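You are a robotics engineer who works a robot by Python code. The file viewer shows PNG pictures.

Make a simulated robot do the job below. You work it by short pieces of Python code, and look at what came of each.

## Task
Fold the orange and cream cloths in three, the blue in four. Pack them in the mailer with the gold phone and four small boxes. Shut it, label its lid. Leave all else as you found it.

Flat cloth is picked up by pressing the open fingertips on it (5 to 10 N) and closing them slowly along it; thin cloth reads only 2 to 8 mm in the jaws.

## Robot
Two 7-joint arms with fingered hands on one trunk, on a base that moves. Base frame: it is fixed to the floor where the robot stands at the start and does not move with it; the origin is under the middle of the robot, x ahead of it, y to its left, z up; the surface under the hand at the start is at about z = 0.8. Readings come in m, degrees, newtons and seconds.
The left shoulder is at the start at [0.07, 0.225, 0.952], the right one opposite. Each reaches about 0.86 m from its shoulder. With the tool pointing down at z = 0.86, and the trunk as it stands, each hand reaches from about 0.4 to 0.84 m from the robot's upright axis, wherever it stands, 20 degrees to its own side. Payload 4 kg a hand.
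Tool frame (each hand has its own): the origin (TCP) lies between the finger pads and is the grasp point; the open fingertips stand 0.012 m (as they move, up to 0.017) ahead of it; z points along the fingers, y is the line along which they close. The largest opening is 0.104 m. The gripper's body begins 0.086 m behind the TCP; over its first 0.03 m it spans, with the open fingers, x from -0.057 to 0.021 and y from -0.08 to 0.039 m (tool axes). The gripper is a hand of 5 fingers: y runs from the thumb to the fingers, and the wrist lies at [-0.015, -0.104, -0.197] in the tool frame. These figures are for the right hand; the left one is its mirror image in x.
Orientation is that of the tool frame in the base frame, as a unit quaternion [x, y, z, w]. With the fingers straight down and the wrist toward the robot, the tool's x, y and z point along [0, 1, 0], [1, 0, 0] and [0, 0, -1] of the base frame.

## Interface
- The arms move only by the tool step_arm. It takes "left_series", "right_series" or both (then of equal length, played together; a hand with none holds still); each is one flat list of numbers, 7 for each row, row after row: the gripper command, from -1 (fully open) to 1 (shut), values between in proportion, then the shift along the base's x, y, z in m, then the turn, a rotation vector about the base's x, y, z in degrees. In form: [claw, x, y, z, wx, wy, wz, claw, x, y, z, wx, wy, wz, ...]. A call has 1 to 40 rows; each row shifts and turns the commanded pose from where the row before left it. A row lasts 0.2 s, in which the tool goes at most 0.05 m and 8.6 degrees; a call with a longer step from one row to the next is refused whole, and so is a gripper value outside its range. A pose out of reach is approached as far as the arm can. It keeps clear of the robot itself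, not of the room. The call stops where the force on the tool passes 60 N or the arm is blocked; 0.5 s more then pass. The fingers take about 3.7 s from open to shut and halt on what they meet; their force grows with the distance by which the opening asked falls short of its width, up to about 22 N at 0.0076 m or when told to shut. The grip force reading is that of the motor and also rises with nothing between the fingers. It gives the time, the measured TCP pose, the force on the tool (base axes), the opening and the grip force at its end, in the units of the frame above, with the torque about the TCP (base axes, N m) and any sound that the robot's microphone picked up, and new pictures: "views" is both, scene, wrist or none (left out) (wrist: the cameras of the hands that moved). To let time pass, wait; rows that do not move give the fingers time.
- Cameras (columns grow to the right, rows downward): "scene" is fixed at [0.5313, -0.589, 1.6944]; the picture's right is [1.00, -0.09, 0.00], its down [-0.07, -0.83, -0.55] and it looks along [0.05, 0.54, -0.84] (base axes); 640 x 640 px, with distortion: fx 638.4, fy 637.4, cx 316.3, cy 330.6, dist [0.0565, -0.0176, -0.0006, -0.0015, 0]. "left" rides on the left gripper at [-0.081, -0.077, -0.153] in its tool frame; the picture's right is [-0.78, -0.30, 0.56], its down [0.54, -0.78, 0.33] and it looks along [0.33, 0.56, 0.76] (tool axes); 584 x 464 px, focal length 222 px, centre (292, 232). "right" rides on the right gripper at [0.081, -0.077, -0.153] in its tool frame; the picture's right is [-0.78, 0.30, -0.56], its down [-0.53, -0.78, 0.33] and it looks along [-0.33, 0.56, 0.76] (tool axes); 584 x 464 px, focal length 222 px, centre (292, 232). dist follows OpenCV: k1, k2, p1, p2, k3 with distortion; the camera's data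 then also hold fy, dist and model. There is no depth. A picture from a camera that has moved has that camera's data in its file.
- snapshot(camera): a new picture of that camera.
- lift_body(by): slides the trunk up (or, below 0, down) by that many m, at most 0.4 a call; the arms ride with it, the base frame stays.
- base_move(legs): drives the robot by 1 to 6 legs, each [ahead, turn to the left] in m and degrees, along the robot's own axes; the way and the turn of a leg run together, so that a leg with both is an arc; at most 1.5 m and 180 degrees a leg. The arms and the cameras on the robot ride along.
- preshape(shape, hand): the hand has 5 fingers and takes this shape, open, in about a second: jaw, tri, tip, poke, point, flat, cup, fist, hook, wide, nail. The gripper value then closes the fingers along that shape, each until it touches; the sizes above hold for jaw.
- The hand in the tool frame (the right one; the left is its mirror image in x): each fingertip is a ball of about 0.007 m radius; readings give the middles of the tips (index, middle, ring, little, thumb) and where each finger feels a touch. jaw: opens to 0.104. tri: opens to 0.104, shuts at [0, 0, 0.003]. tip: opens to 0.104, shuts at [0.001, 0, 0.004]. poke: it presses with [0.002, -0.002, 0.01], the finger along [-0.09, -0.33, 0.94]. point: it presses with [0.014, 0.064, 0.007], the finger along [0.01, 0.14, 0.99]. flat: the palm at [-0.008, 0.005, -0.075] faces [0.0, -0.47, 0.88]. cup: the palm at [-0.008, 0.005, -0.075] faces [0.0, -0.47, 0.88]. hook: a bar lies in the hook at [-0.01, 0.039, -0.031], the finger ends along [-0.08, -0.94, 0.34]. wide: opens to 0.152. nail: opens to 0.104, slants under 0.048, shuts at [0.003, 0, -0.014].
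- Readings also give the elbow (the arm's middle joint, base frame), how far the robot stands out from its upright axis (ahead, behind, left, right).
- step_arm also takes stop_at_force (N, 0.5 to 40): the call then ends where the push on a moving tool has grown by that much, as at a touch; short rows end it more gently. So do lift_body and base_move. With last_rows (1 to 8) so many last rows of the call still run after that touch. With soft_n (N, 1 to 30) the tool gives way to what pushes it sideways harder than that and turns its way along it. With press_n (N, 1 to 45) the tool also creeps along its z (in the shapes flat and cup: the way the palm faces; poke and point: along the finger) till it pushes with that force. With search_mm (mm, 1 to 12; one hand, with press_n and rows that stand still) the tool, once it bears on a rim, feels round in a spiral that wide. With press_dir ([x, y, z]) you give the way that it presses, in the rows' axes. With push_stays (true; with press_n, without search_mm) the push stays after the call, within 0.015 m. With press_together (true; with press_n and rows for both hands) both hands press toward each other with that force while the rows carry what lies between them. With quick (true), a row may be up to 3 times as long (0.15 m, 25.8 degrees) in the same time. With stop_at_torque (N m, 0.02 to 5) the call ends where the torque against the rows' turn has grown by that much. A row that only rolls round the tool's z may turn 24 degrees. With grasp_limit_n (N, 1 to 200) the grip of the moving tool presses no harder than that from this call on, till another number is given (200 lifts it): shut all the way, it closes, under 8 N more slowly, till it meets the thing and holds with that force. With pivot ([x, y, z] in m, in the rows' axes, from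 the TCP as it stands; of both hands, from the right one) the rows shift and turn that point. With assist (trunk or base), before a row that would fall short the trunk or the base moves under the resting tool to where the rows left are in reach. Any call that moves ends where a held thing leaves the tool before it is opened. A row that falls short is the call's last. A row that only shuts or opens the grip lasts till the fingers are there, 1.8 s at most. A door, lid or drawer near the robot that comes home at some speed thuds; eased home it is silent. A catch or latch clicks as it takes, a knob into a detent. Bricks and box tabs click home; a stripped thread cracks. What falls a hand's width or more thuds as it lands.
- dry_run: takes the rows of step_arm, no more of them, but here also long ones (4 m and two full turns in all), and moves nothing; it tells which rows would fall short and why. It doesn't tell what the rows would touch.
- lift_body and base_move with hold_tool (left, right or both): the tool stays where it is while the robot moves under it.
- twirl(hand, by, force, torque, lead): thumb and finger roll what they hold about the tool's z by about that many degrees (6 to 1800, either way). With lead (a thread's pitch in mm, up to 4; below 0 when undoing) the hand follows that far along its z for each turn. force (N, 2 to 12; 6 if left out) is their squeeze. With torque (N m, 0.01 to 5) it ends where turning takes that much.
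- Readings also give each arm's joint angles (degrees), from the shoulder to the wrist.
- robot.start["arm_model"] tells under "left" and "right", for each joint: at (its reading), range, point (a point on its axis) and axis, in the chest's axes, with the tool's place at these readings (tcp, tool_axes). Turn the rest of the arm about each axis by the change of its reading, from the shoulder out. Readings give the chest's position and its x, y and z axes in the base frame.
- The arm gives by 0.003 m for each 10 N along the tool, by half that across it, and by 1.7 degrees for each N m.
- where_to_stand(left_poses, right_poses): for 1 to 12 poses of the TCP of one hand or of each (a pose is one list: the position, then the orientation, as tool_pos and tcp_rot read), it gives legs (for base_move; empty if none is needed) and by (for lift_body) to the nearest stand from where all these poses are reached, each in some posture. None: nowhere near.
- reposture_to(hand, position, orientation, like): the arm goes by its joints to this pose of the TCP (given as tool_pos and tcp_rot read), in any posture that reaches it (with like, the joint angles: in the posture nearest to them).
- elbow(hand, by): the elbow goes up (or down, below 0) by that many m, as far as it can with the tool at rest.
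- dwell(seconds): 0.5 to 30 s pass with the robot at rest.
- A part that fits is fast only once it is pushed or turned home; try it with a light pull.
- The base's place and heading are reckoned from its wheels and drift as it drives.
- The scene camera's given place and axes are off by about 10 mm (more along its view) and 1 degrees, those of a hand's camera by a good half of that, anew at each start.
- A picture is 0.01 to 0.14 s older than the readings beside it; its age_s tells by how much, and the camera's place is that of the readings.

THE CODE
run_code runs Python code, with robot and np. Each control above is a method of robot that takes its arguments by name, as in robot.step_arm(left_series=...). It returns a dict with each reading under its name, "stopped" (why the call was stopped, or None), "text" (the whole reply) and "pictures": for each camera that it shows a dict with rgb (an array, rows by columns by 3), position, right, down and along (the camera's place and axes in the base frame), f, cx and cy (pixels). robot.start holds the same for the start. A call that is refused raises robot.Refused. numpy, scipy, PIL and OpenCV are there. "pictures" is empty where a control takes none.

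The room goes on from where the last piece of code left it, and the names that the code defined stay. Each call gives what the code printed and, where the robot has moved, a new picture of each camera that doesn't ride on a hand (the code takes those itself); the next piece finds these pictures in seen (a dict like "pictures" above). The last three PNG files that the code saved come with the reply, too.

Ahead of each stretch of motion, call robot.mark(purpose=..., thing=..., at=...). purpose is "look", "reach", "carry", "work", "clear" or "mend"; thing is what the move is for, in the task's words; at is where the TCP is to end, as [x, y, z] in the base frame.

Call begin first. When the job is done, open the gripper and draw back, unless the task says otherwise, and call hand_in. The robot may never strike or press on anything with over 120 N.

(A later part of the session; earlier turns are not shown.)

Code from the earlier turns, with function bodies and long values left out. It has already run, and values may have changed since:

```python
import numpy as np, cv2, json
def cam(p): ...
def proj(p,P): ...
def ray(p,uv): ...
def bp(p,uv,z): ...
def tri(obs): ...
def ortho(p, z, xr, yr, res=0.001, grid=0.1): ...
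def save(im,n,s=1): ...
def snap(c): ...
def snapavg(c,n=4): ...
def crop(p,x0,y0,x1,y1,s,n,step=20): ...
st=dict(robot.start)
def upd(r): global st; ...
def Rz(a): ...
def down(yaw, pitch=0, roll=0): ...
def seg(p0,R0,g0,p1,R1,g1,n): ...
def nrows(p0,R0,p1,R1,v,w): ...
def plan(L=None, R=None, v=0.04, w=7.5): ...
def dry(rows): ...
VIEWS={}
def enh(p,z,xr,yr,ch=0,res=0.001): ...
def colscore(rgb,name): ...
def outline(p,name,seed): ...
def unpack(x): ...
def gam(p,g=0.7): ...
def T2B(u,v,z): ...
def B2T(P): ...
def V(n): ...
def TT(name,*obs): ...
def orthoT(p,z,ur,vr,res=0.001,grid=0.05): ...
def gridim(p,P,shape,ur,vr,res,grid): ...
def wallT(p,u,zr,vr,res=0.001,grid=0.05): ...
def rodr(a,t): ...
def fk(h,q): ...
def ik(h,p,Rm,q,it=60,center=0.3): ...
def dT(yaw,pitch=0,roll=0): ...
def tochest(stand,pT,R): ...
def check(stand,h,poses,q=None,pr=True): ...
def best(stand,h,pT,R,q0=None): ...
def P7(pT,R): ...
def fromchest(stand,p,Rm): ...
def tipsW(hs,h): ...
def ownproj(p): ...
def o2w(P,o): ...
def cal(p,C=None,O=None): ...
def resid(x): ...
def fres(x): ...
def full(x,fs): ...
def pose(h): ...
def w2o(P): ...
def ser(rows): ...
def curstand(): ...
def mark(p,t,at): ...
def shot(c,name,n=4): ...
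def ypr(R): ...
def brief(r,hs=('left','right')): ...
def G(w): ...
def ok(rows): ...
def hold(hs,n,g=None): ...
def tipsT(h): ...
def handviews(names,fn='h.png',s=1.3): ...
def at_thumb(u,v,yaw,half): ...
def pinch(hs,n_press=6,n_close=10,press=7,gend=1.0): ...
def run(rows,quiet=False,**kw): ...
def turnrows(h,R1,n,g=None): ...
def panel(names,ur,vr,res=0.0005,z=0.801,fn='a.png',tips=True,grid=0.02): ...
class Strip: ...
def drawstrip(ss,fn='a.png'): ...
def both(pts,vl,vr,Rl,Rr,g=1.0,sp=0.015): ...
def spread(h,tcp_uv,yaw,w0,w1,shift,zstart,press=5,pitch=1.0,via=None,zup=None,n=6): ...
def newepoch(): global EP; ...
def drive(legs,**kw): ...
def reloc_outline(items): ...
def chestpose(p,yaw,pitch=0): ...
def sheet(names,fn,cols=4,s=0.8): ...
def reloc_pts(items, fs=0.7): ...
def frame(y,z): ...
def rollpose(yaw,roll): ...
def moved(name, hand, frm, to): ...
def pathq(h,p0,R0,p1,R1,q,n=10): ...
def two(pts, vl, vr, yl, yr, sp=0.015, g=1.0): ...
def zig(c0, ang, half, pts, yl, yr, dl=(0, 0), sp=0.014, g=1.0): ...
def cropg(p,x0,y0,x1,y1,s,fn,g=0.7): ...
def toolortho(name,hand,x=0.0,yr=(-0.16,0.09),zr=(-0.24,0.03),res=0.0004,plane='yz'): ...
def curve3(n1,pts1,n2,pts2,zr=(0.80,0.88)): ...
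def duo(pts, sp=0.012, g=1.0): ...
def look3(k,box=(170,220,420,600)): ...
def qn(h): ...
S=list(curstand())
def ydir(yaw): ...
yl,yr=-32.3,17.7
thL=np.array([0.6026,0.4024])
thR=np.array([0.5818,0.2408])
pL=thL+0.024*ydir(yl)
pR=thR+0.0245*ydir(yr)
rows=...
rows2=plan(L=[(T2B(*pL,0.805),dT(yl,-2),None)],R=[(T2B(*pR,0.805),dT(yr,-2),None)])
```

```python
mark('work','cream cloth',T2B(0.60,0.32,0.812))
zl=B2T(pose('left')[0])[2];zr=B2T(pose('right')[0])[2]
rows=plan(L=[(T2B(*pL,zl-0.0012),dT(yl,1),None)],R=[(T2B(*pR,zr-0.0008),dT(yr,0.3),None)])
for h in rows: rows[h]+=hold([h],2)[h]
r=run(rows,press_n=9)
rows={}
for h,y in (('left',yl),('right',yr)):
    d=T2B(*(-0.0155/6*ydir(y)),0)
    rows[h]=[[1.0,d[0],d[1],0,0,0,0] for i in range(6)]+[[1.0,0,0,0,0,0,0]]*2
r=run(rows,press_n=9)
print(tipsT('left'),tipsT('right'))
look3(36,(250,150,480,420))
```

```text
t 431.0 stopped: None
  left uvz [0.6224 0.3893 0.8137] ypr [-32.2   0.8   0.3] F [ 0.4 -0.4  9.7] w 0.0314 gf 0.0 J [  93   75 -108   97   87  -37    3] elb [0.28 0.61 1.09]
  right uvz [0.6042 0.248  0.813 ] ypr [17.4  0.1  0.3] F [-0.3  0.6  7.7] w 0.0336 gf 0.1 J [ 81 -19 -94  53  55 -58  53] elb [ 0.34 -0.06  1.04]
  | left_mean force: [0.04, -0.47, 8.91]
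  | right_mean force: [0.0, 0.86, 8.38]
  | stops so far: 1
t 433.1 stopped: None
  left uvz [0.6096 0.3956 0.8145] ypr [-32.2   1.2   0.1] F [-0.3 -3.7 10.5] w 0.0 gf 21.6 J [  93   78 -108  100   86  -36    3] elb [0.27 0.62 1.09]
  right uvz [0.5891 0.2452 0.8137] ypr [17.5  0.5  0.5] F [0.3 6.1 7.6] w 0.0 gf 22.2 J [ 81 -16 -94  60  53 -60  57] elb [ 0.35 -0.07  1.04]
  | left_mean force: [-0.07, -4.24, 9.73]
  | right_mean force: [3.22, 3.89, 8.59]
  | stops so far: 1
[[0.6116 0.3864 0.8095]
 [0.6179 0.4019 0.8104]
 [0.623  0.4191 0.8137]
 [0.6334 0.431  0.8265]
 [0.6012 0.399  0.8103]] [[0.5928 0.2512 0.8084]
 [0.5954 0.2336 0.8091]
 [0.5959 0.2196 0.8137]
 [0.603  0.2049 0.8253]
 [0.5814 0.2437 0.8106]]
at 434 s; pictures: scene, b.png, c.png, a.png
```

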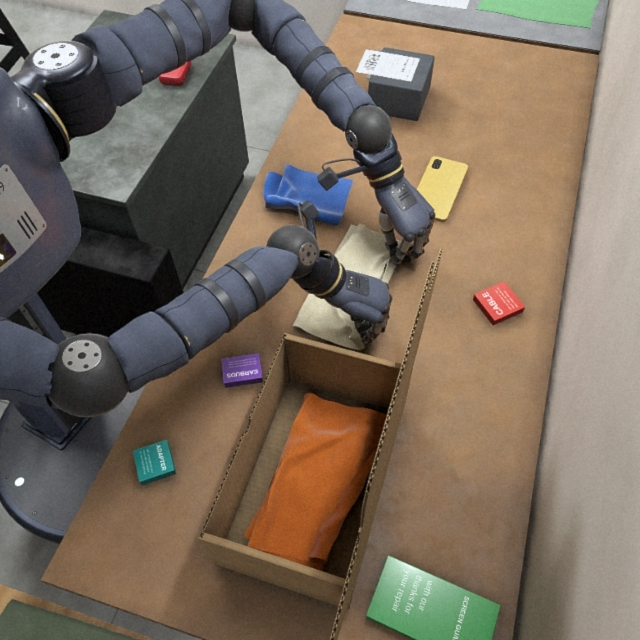

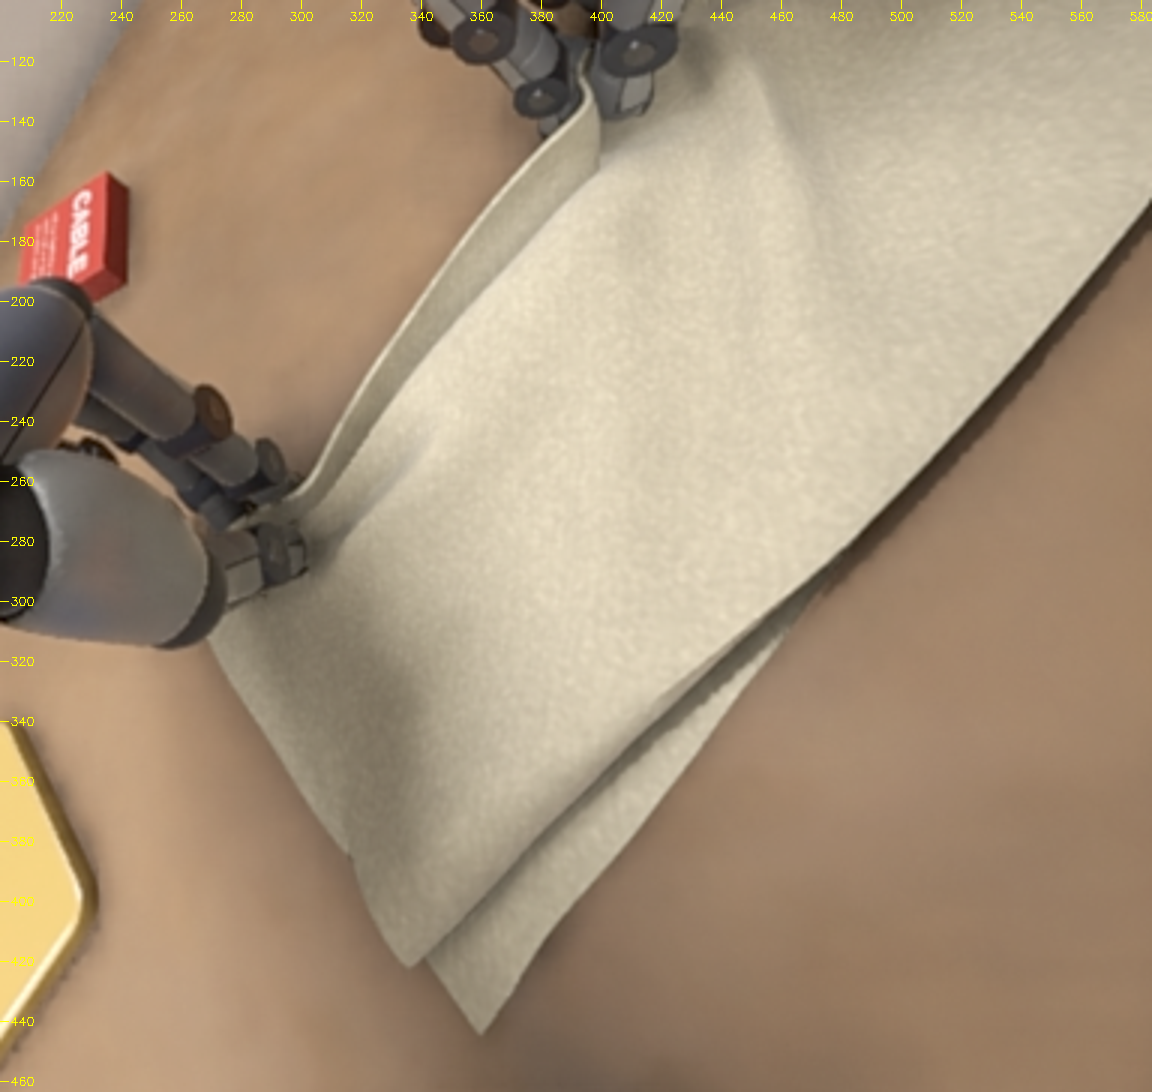

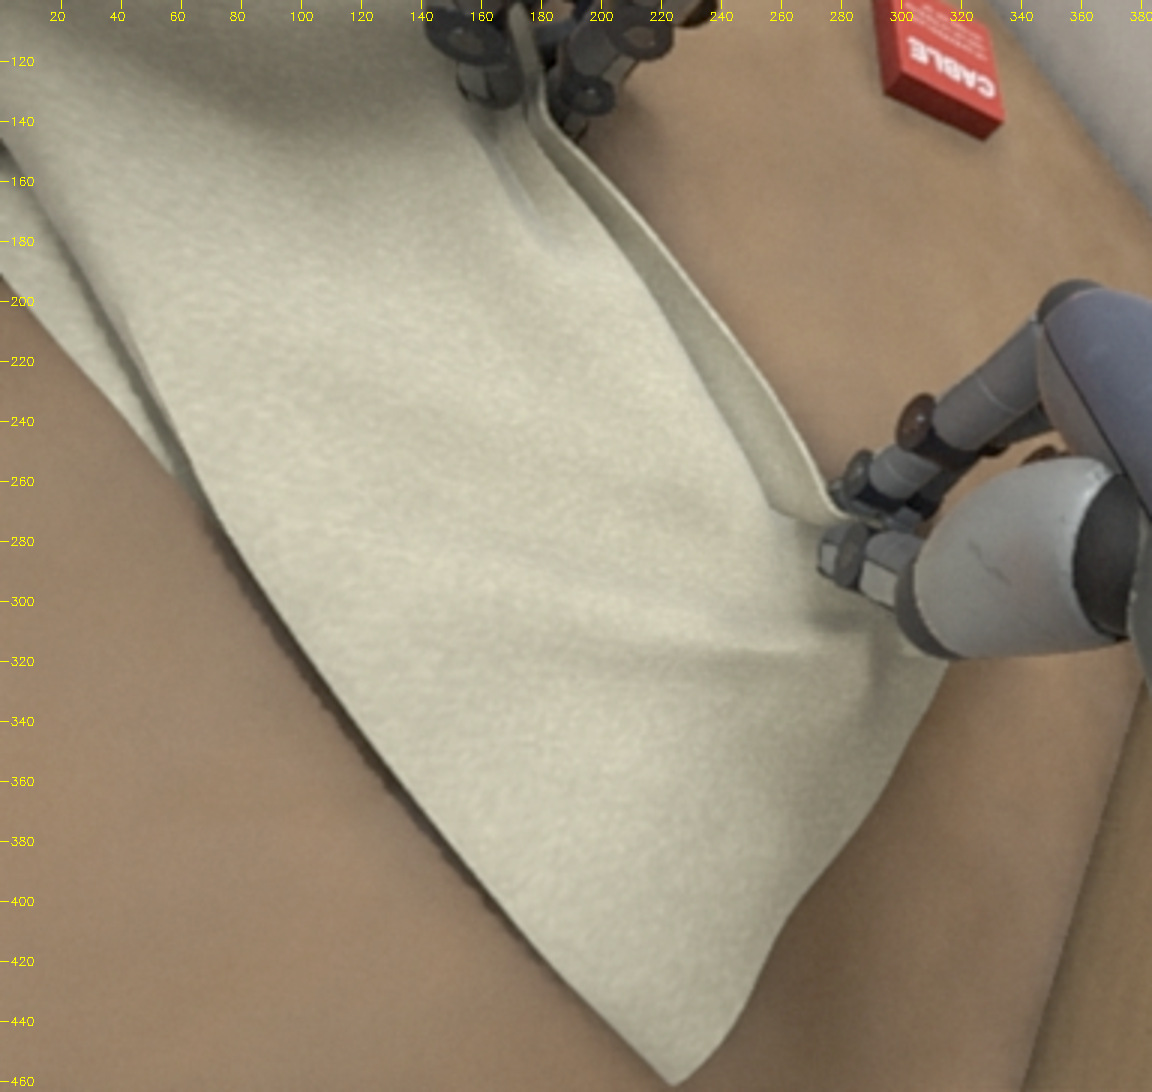

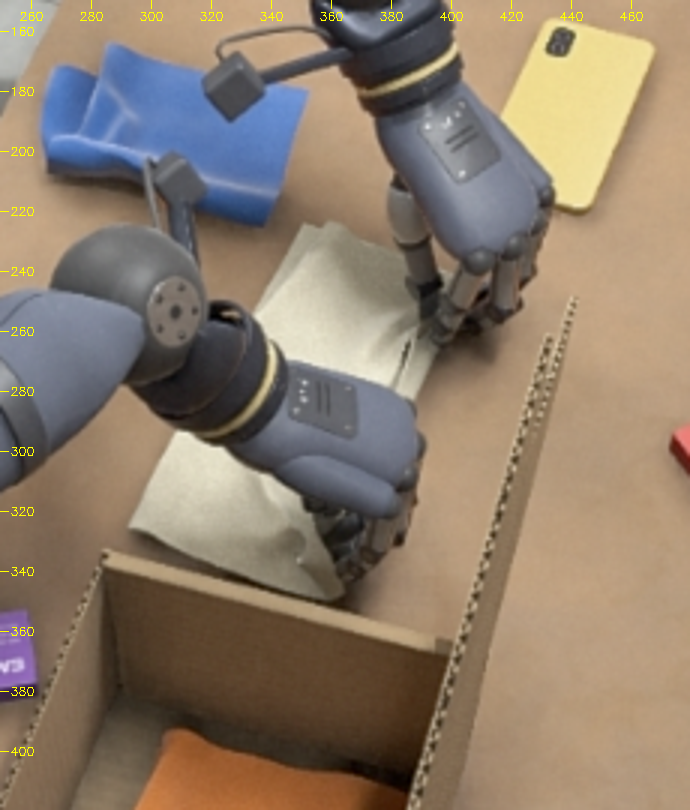

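```python
mark('carry','cream cloth',T2B(0.62,-0.03,0.835))
rows=plan(L=[(T2B(0.609,0.3945,0.825),dT(yl,1),1.0,0.006),(T2B(0.598,0.396,0.862),dT(yl,1),1.0,0.01)],R=[(T2B(0.589,0.2462,0.825),dT(yr,1),1.0,0.006),(T2B(0.578,0.2477,0.862),dT(yr,1),1.0,0.01)])
r=run(rows)
look3(37,(250,150,480,420))
cropg(VIEWS['s37'],280,210,420,370,6,'a.png',1.2)
```

```text
t 435.5 stopped: None
  left uvz [0.5974 0.3991 0.8548] ypr [-32.6   0.7  -0.1] F [-1.2 -1.7 -1.5] w 0.0 gf 21.7 J [  96   82 -105  104   88  -44    2] elb [0.25 0.63 1.1 ]
  right uvz [0.5791 0.2462 0.8565] ypr [17.3  0.3 -0.3] F [-0.   0.8 -0.4] w 0.0 gf 21.7 J [ 83 -15 -88  65  51 -68  57] elb [ 0.35 -0.08  1.06]
  | stops so far: 1
at 436 s; pictures: scene, b.png, c.png, a.png
```

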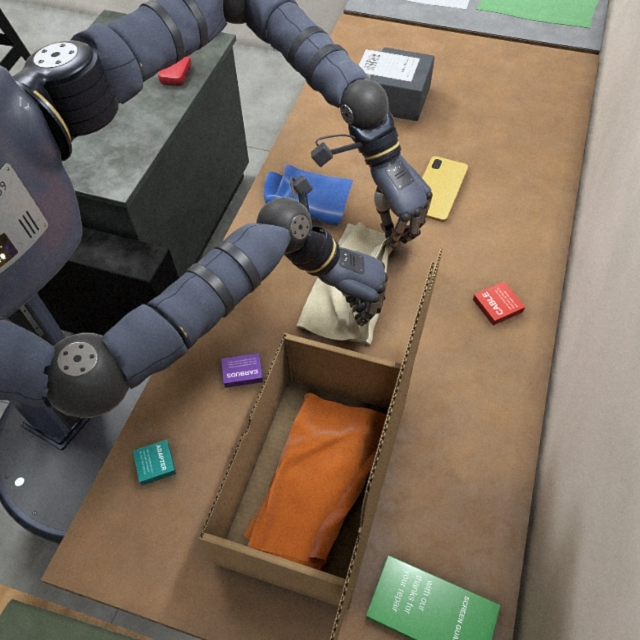

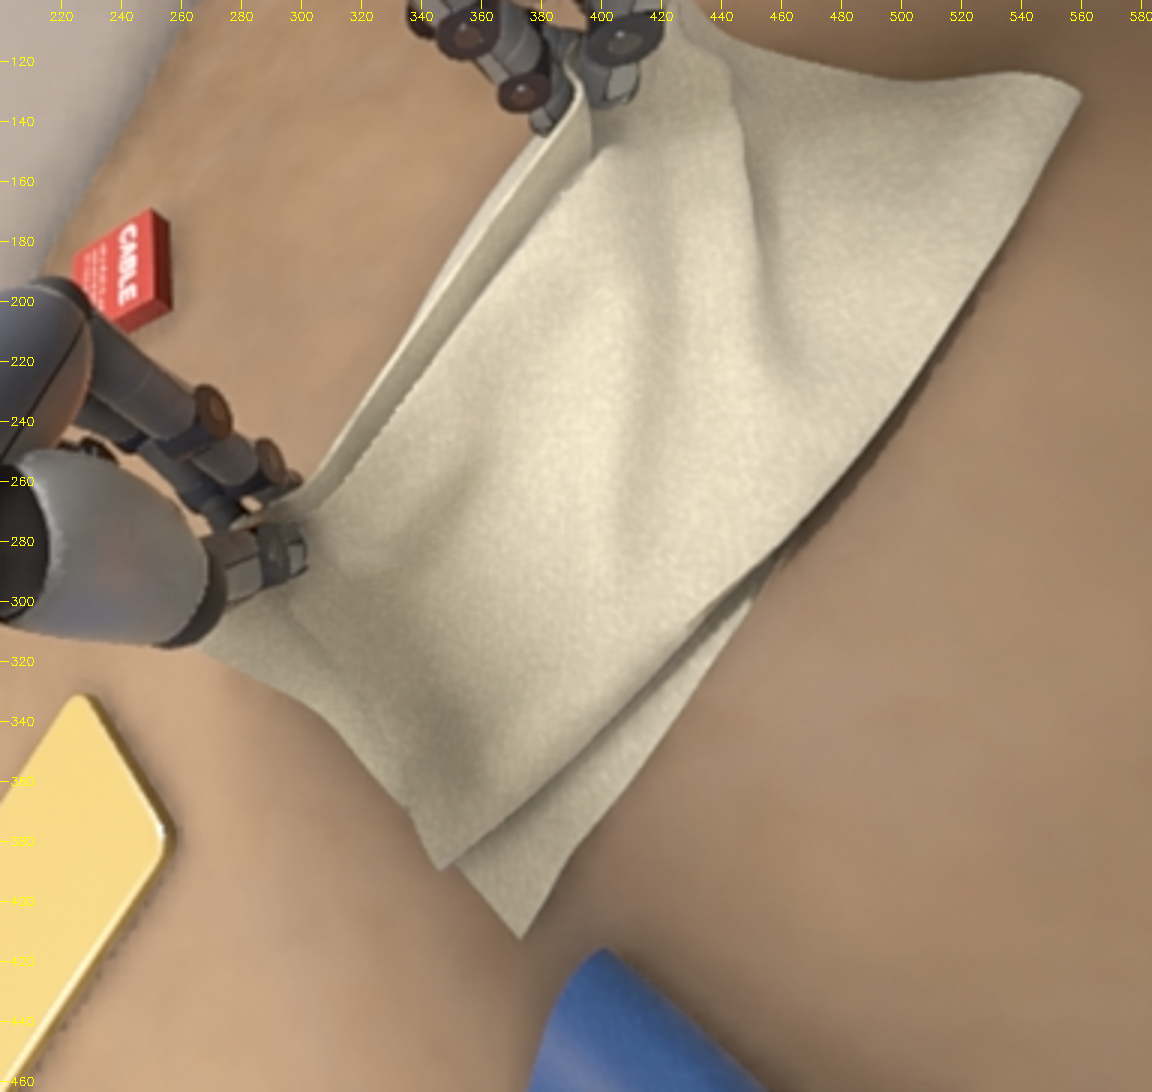

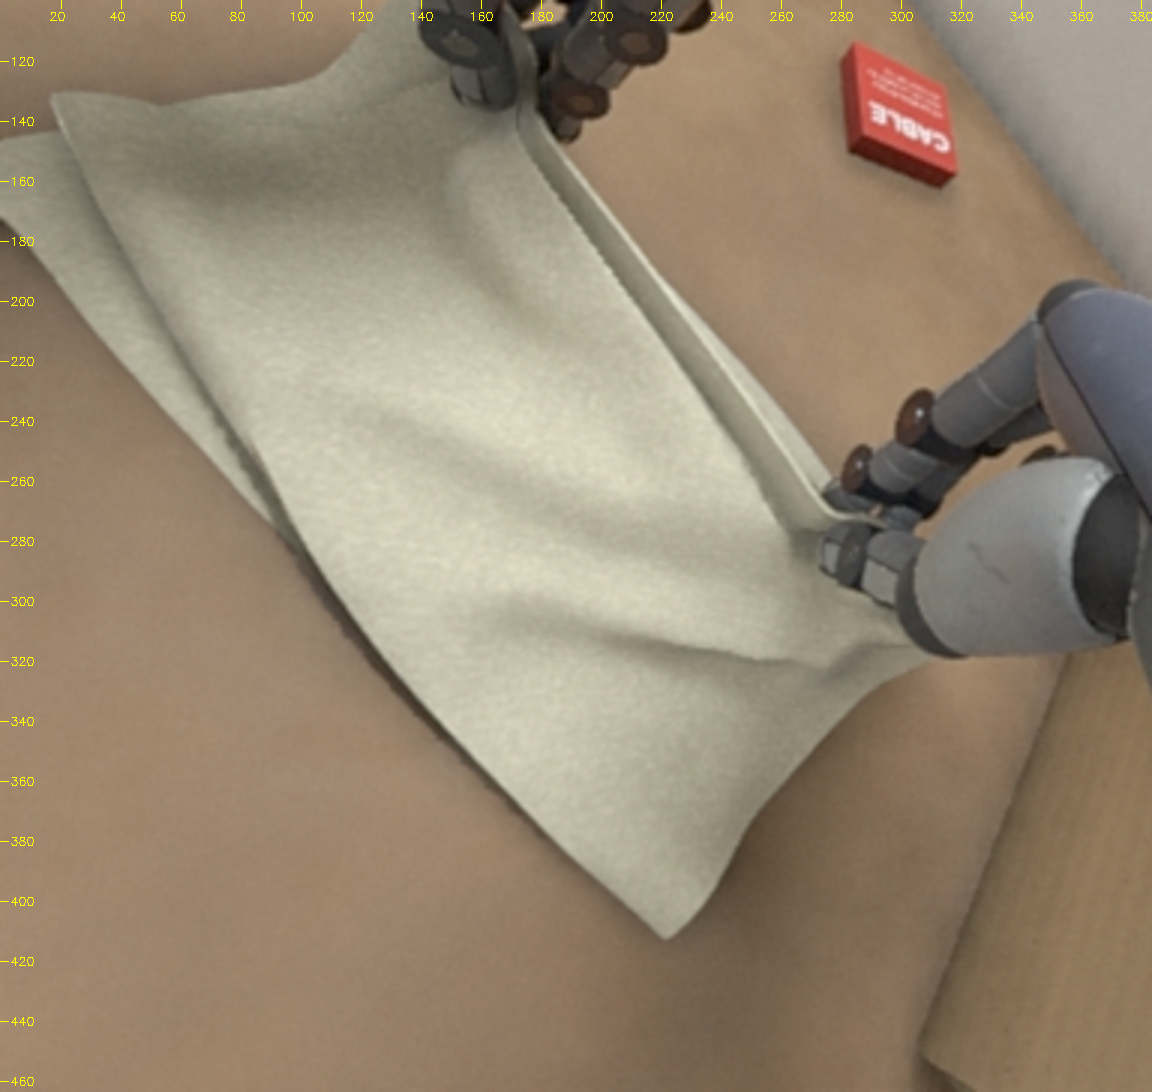

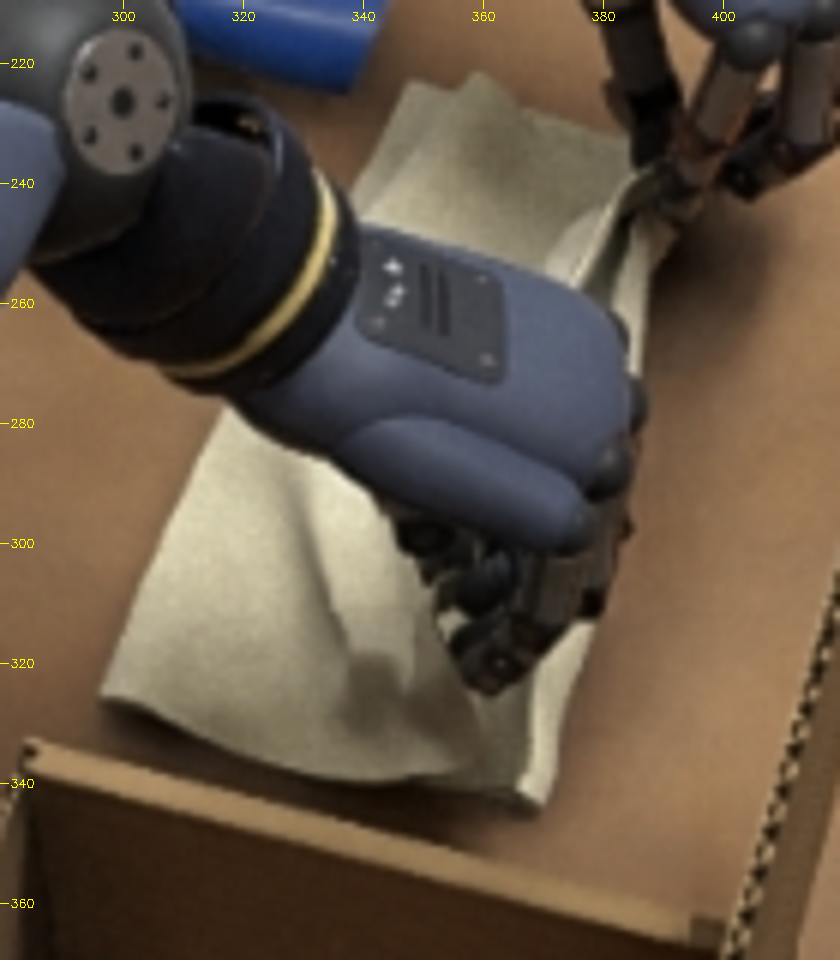

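```python
print('scene band far boundary vs left cam band')
c=curve3('s37',[(387,270),(388,258),(376,318),(373,330),(369,343)],'l37',[(382,140),(372,152),(355,175),(340,203),(325,228),(310,255)],(0.795,0.87))
print('vs right cam band')
c=curve3('s37',[(387,270),(388,258),(376,318),(373,330),(369,343)],'r37',[(215,180),(235,205),(255,230),(270,250),(277,260)],(0.795,0.87))
for z in (0.803,0.82,0.835,0.85): print(z,[B2T(bp(V('s37'),np.array([uv]),z)[0]).round(3) for uv in [(369,343),(376,318),(388,258)]])
cropg(VIEWS['l37'],280,80,460,300,5,'b.png',1.5)
cropg(VIEWS['r37'],140,60,340,340,4,'c.png',1.5)
```

```text
scene band far boundary vs left cam band
(387, 270) [0.602 0.346 0.83 ] px 0.2
(388, 258) [0.597 0.367 0.835] px 0.2
(376, 318) [0.608 0.255 0.815] px 0.1
(373, 330) [0.609 0.235 0.809] px 0.2
(369, 343) [0.608 0.218 0.795] px 9.9
vs right cam band
(387, 270) [0.602 0.342 0.835] px 0.2
(388, 258) [0.6   0.354 0.851] px 10.7
(376, 318) [0.608 0.255 0.815] px 0.1
(373, 330) [0.608 0.243 0.797] px 11.0
(369, 343) [0.608 0.218 0.795] px 29.0
0.803 [array([0.609, 0.213, 0.803]), array([0.607, 0.263, 0.803]), array([0.593, 0.394, 0.803])]
0.82 [array([0.611, 0.202, 0.82 ]), array([0.609, 0.252, 0.82 ]), array([0.595, 0.38 , 0.82 ])]
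0.835 [array([0.612, 0.193, 0.835]), array([0.61 , 0.242, 0.835]), array([0.597, 0.368, 0.835])]
0.85 [array([0.614, 0.184, 0.85 ]), array([0.612, 0.232, 0.85 ]), array([0.599, 0.355, 0.85 ])]
at 436 s; pictures: b.png, c.png
```

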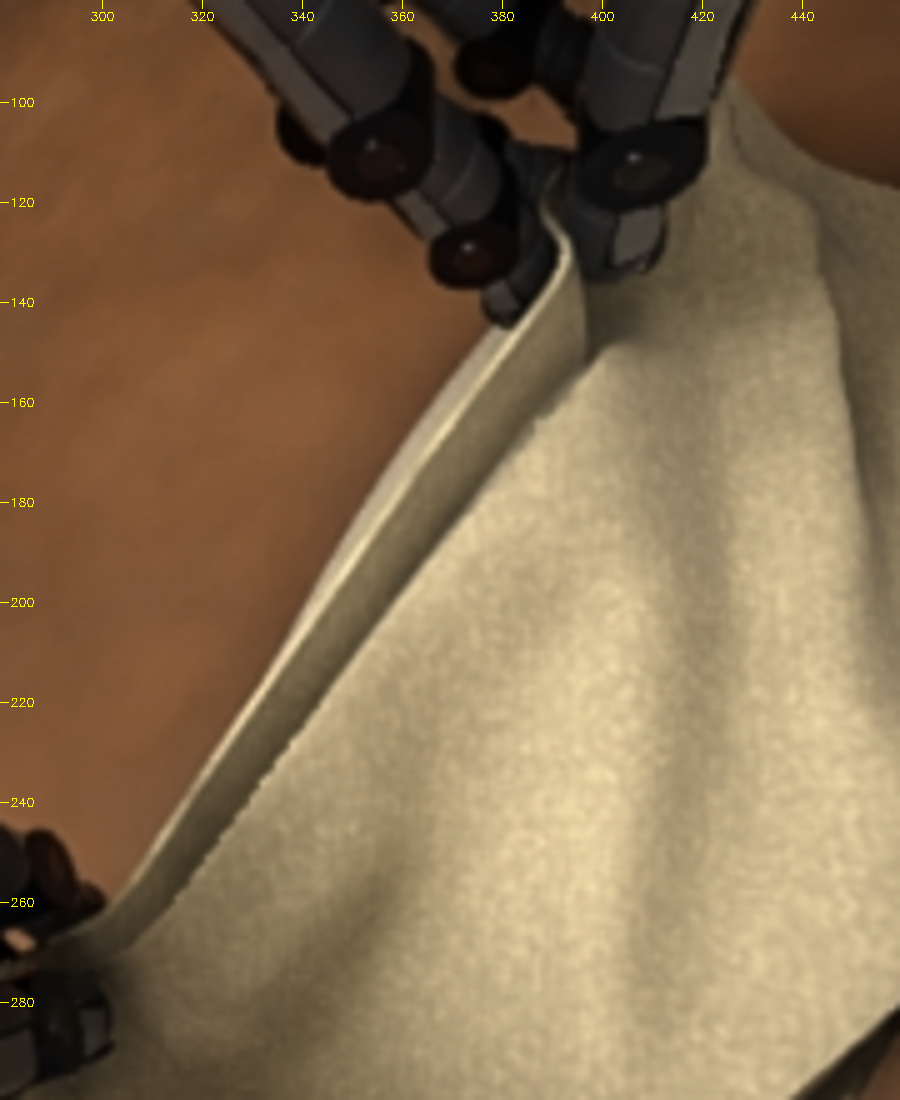

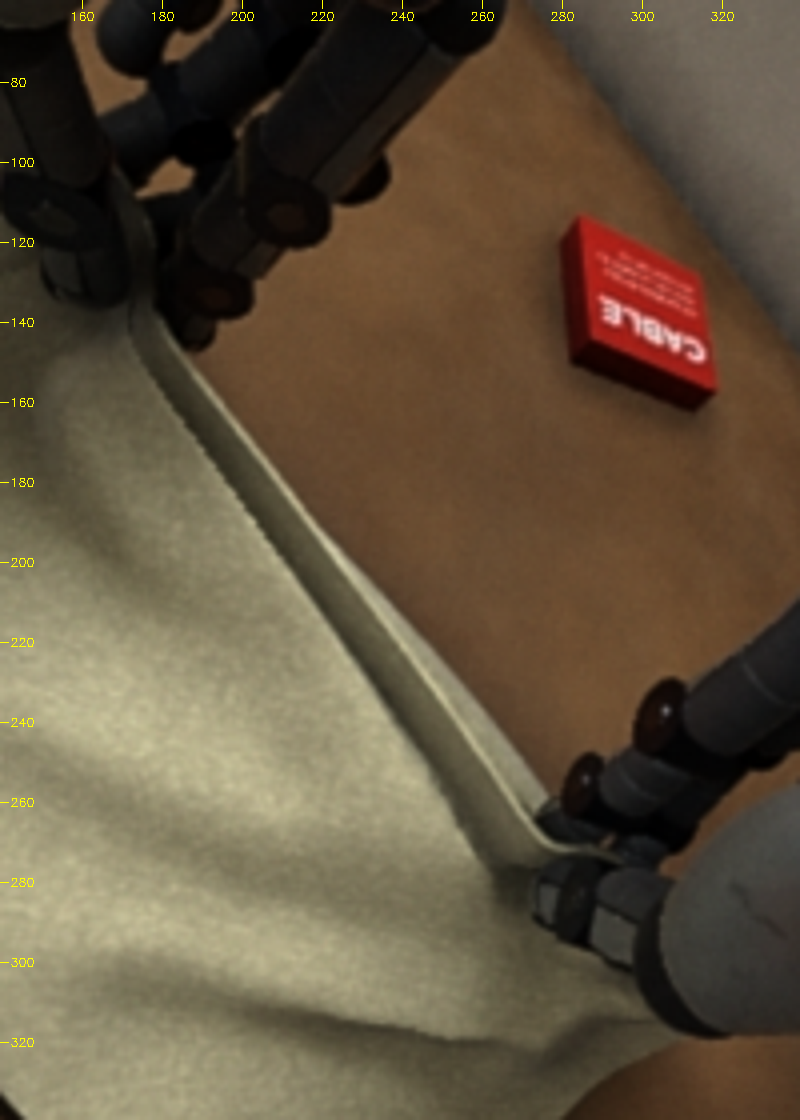

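```python
c=curve3('l37',[(268,317),(285,325),(300,333),(312,343),(335,368)],'r37',[(135,85),(127,102),(115,116),(103,127),(80,132),(52,134)],(0.795,0.88))
cropg(VIEWS['r37'],0,20,220,200,5,'c.png',1.3)
cropg(VIEWS['l37'],230,250,420,430,5,'b.png',1.3)
cropg(VIEWS['s37'],330,205,420,290,10,'a.png',1.0)
```

```text
(268, 317) [0.595 0.44  0.848] px 0.1
(285, 325) [0.589 0.443 0.826] px 0.1
(300, 333) [0.579 0.444 0.813] px 0.1
(312, 343) [0.567 0.446 0.804] px 0.1
(335, 368) [0.537 0.446 0.809] px 1.5
at 436 s; pictures: c.png, b.png, a.png
```

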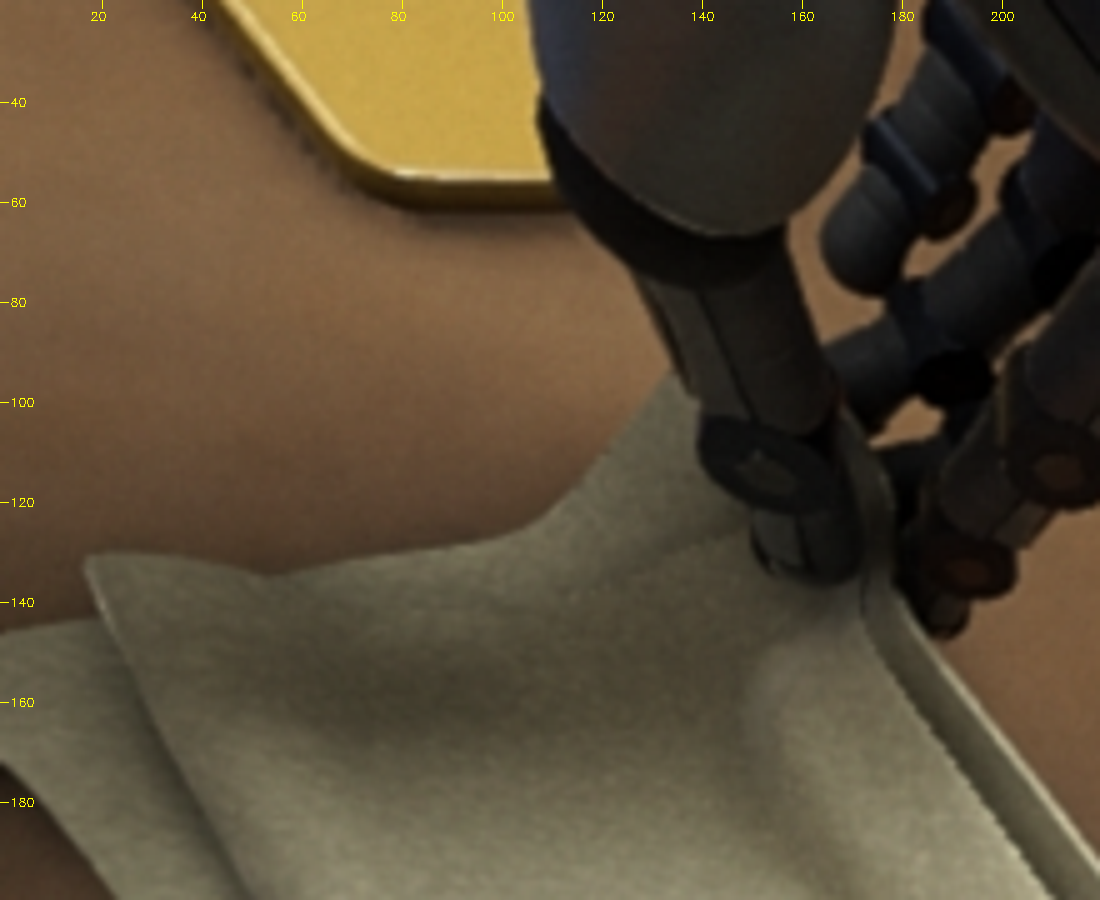

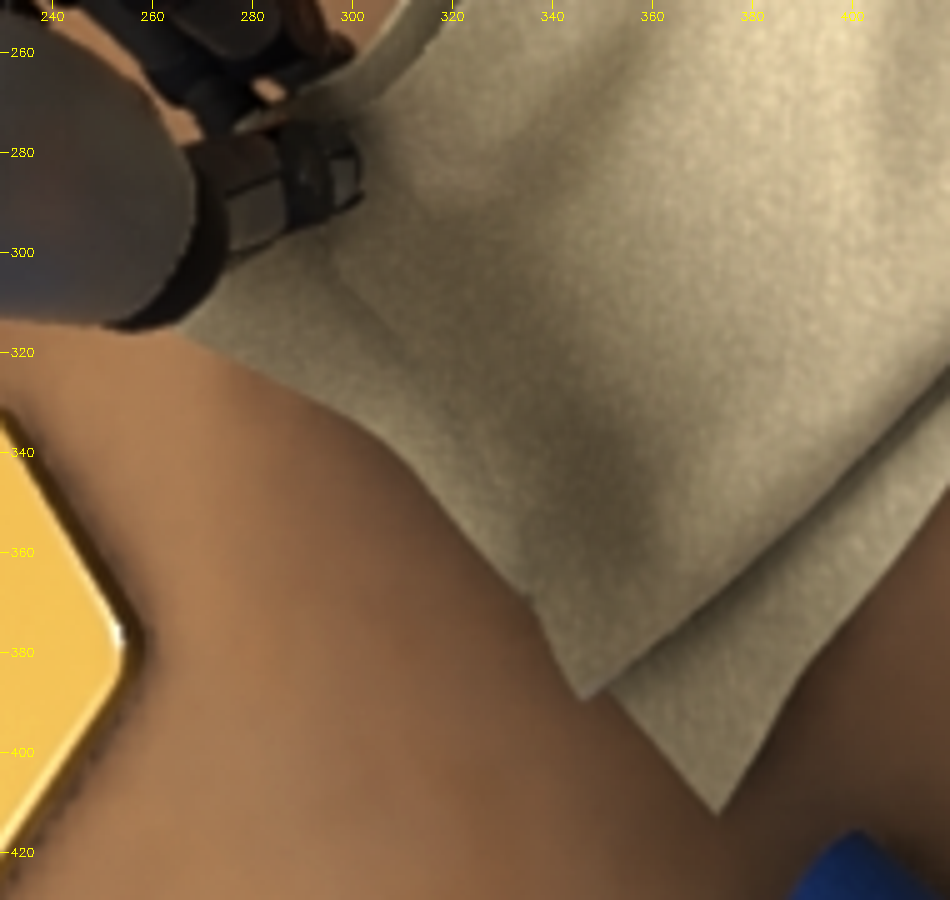

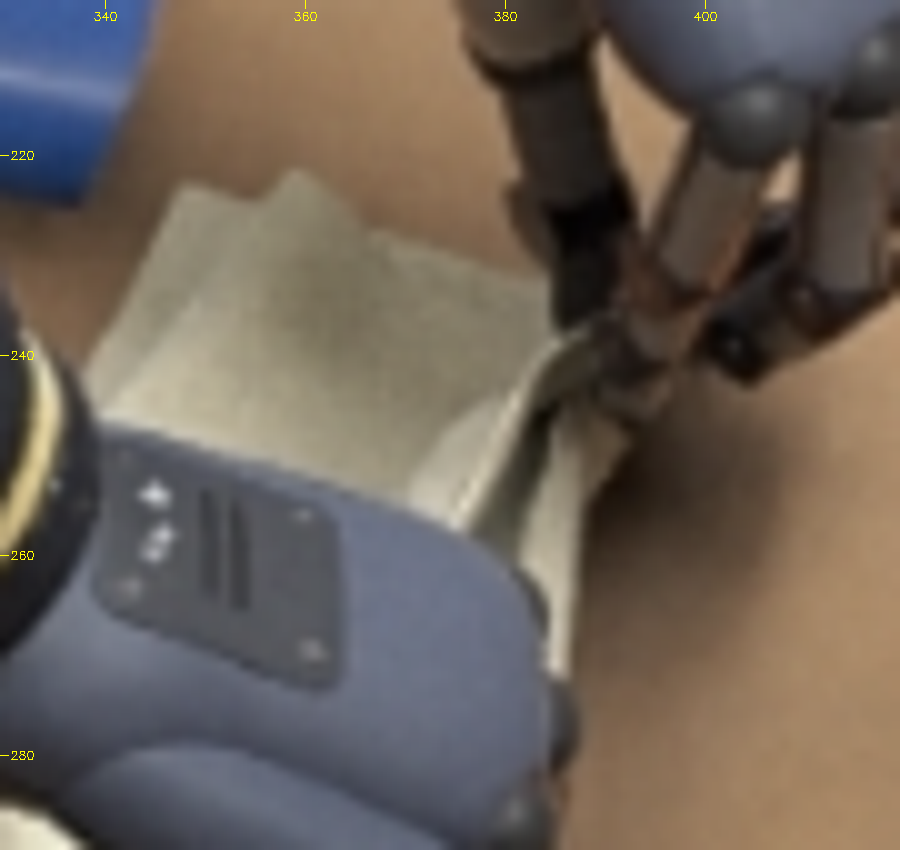

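```python
mark('mend','cream cloth',T2B(0.575,0.242,0.813))
rows=plan(L=[(T2B(0.608,0.395,0.828),dT(yl,1),1.0,0.01)],R=[(T2B(0.590,0.2465,0.825),dT(15,0),1.0,0.01)])
r=run(rows,True)
r=run(hold(['right'],1,G(0.042)),True)
yr=12
rows=plan(R=[(T2B(0.589,0.245,0.818),dT(yr,-1.2),None,0.007)])
if ok(rows):
    r=run(rows,True)
    r=run(hold(['right'],4),press_n=10)
print(tipsT('right'))
look3(38,(250,150,480,420))
cropg(VIEWS['s38'],280,210,420,370,6,'a.png',1.2)
```

```text
t 440.1 stopped: None
  right uvz [0.5887 0.2447 0.8129] ypr [12.2 -0.9 -0.2] F [-0.4 -0.3  6.2] w 0.0423 gf 0.1 J [ 78 -18 -90  58  48 -66  59] elb [ 0.34 -0.06  1.03]
  | left_mean force: [-0.6, 0.03, -0.73]
  | right_mean force: [-0.19, -0.07, 3.52]
  | stops so far: 1
[[0.6149 0.2569 0.8079]
 [0.6182 0.2396 0.8085]
 [0.6236 0.2238 0.8123]
 [0.6275 0.2099 0.8249]
 [0.56   0.2382 0.8089]]
at 440 s; pictures: scene, b.png, c.png, a.png
```

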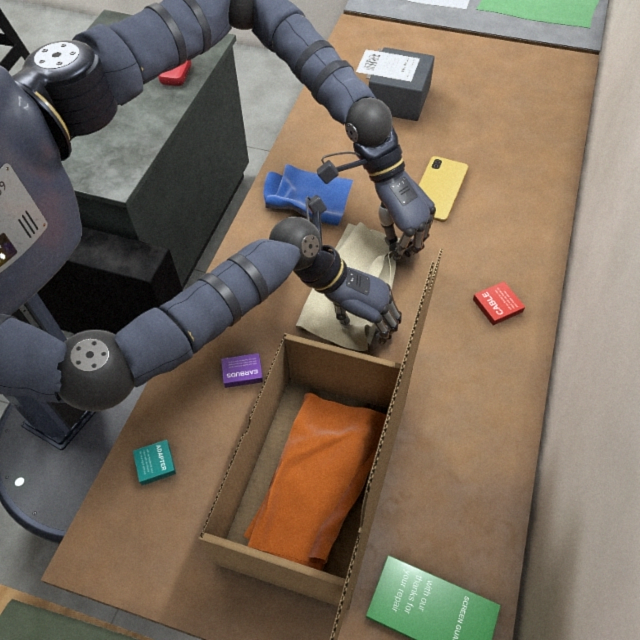

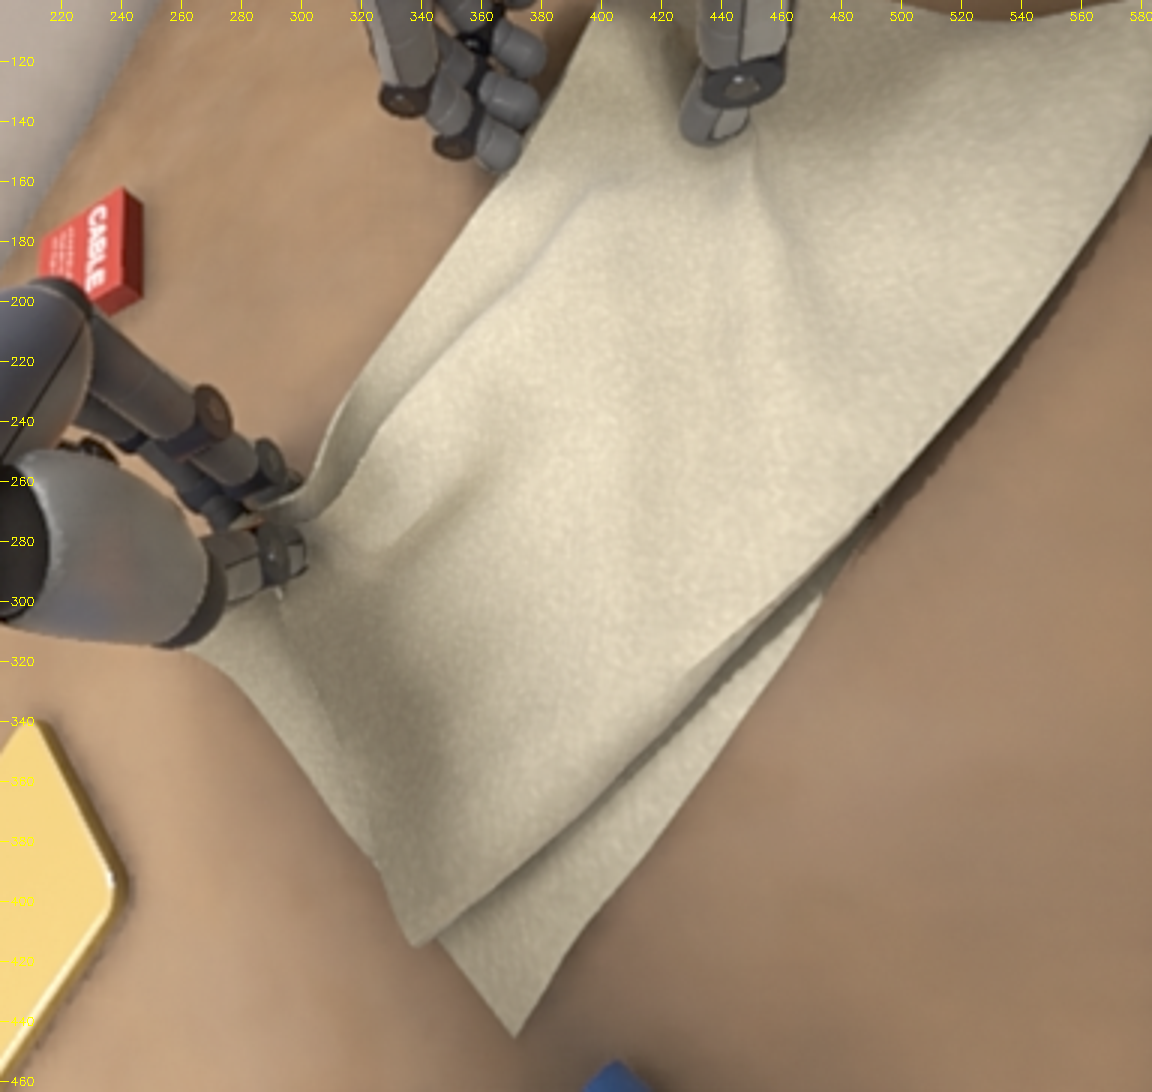

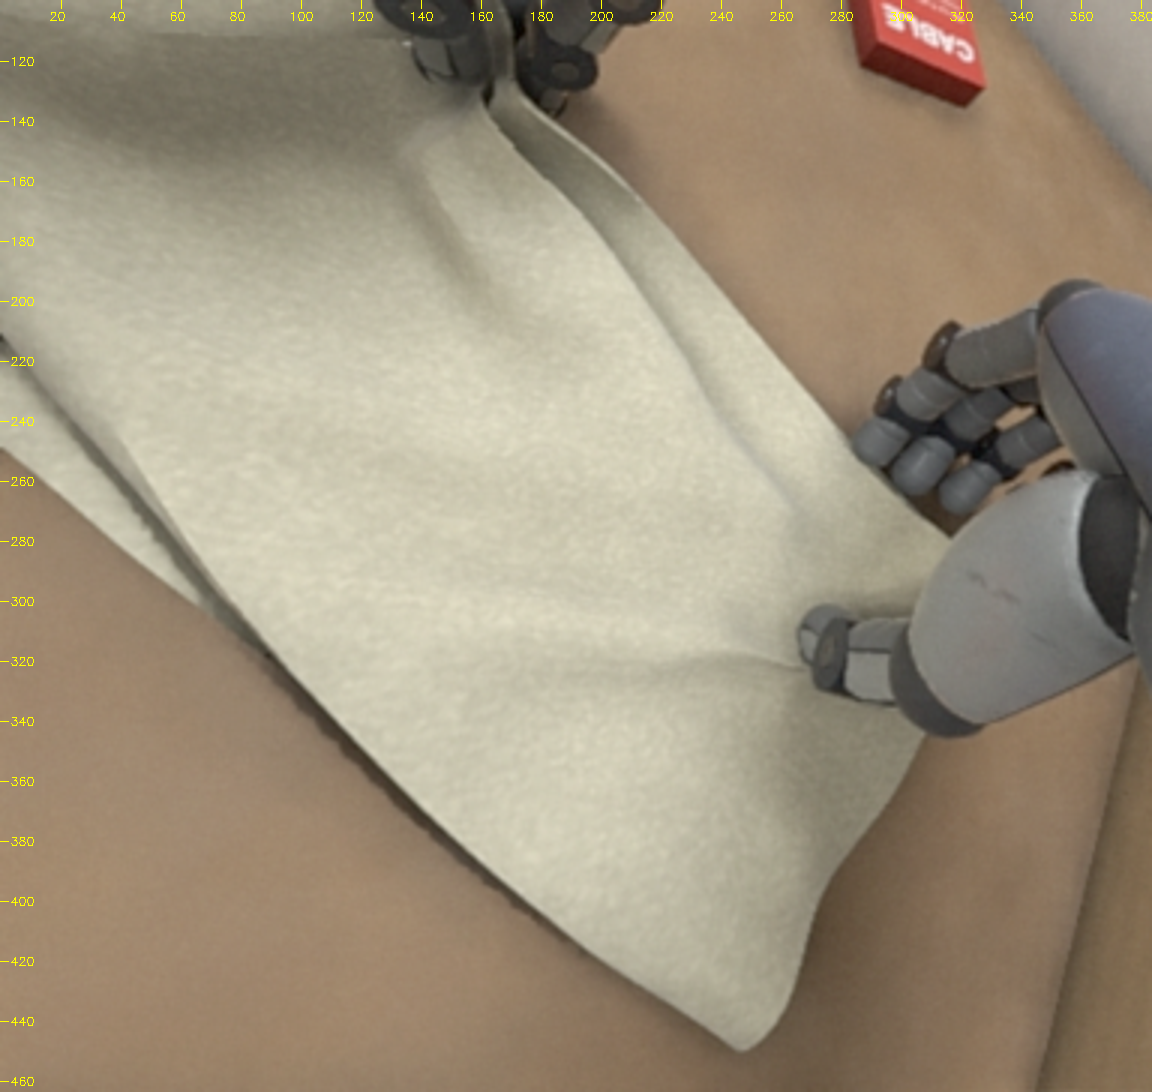

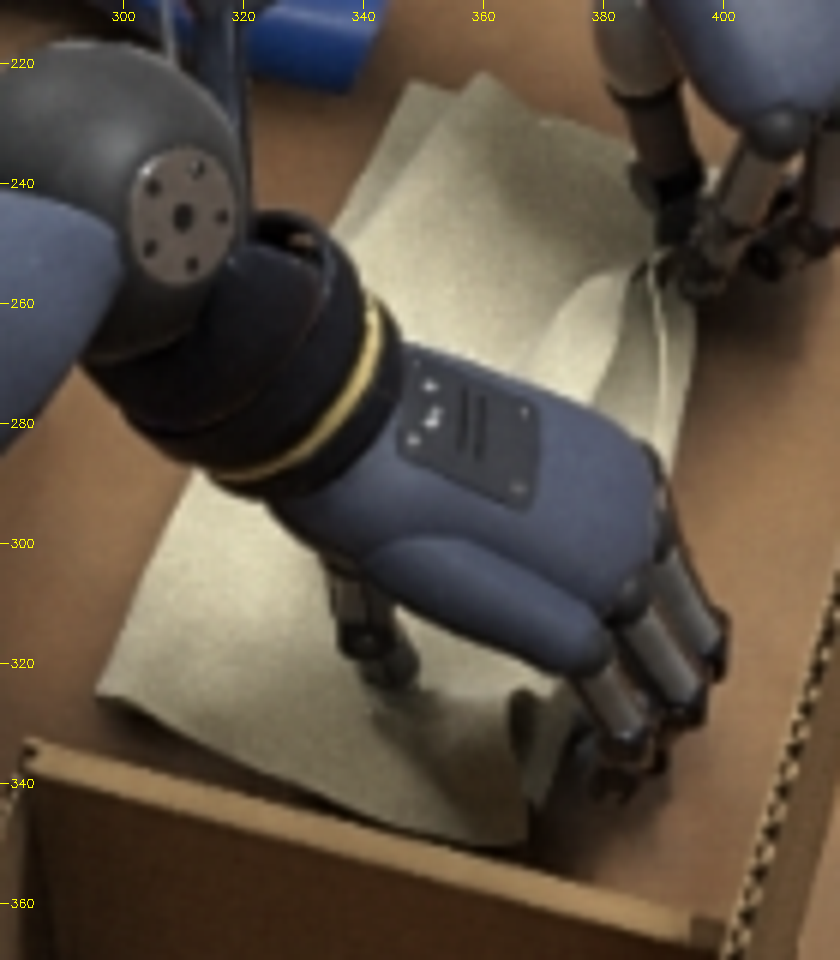

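```python
r=run(hold(['right'],2),True,press_n=10)
d=T2B(*(-0.0205/8*ydir(yr)),0)
rows={'right':[[1.0,d[0],d[1],0,0,0,0] for i in range(8)]+[[1.0,0,0,0,0,0,0]]*2}
r=run(rows,press_n=10)
print(tipsT('right'))
look3(39,(250,150,480,420))
cropg(VIEWS['s39'],280,210,420,370,6,'a.png',1.2)
```

```text
t 443.3 stopped: None
  right uvz [0.569  0.2422 0.8132] ypr [12.3 -0.7  0. ] F [ 2.   2.4 11.4] w 0.0 gf 22.8 J [ 78 -16 -90  65  46 -69  63] elb [ 0.34 -0.08  1.03]
  | left_mean force: [-1.26, -1.0, -0.85]
  | right_mean force: [3.37, 0.94, 11.06]
  | stops so far: 1
[[0.5739 0.249  0.8072]
 [0.5762 0.231  0.808 ]
 [0.5751 0.2162 0.8117]
 [0.5798 0.202  0.8255]
 [0.5595 0.2389 0.8102]]
at 443 s; pictures: scene, b.png, c.png, a.png
```

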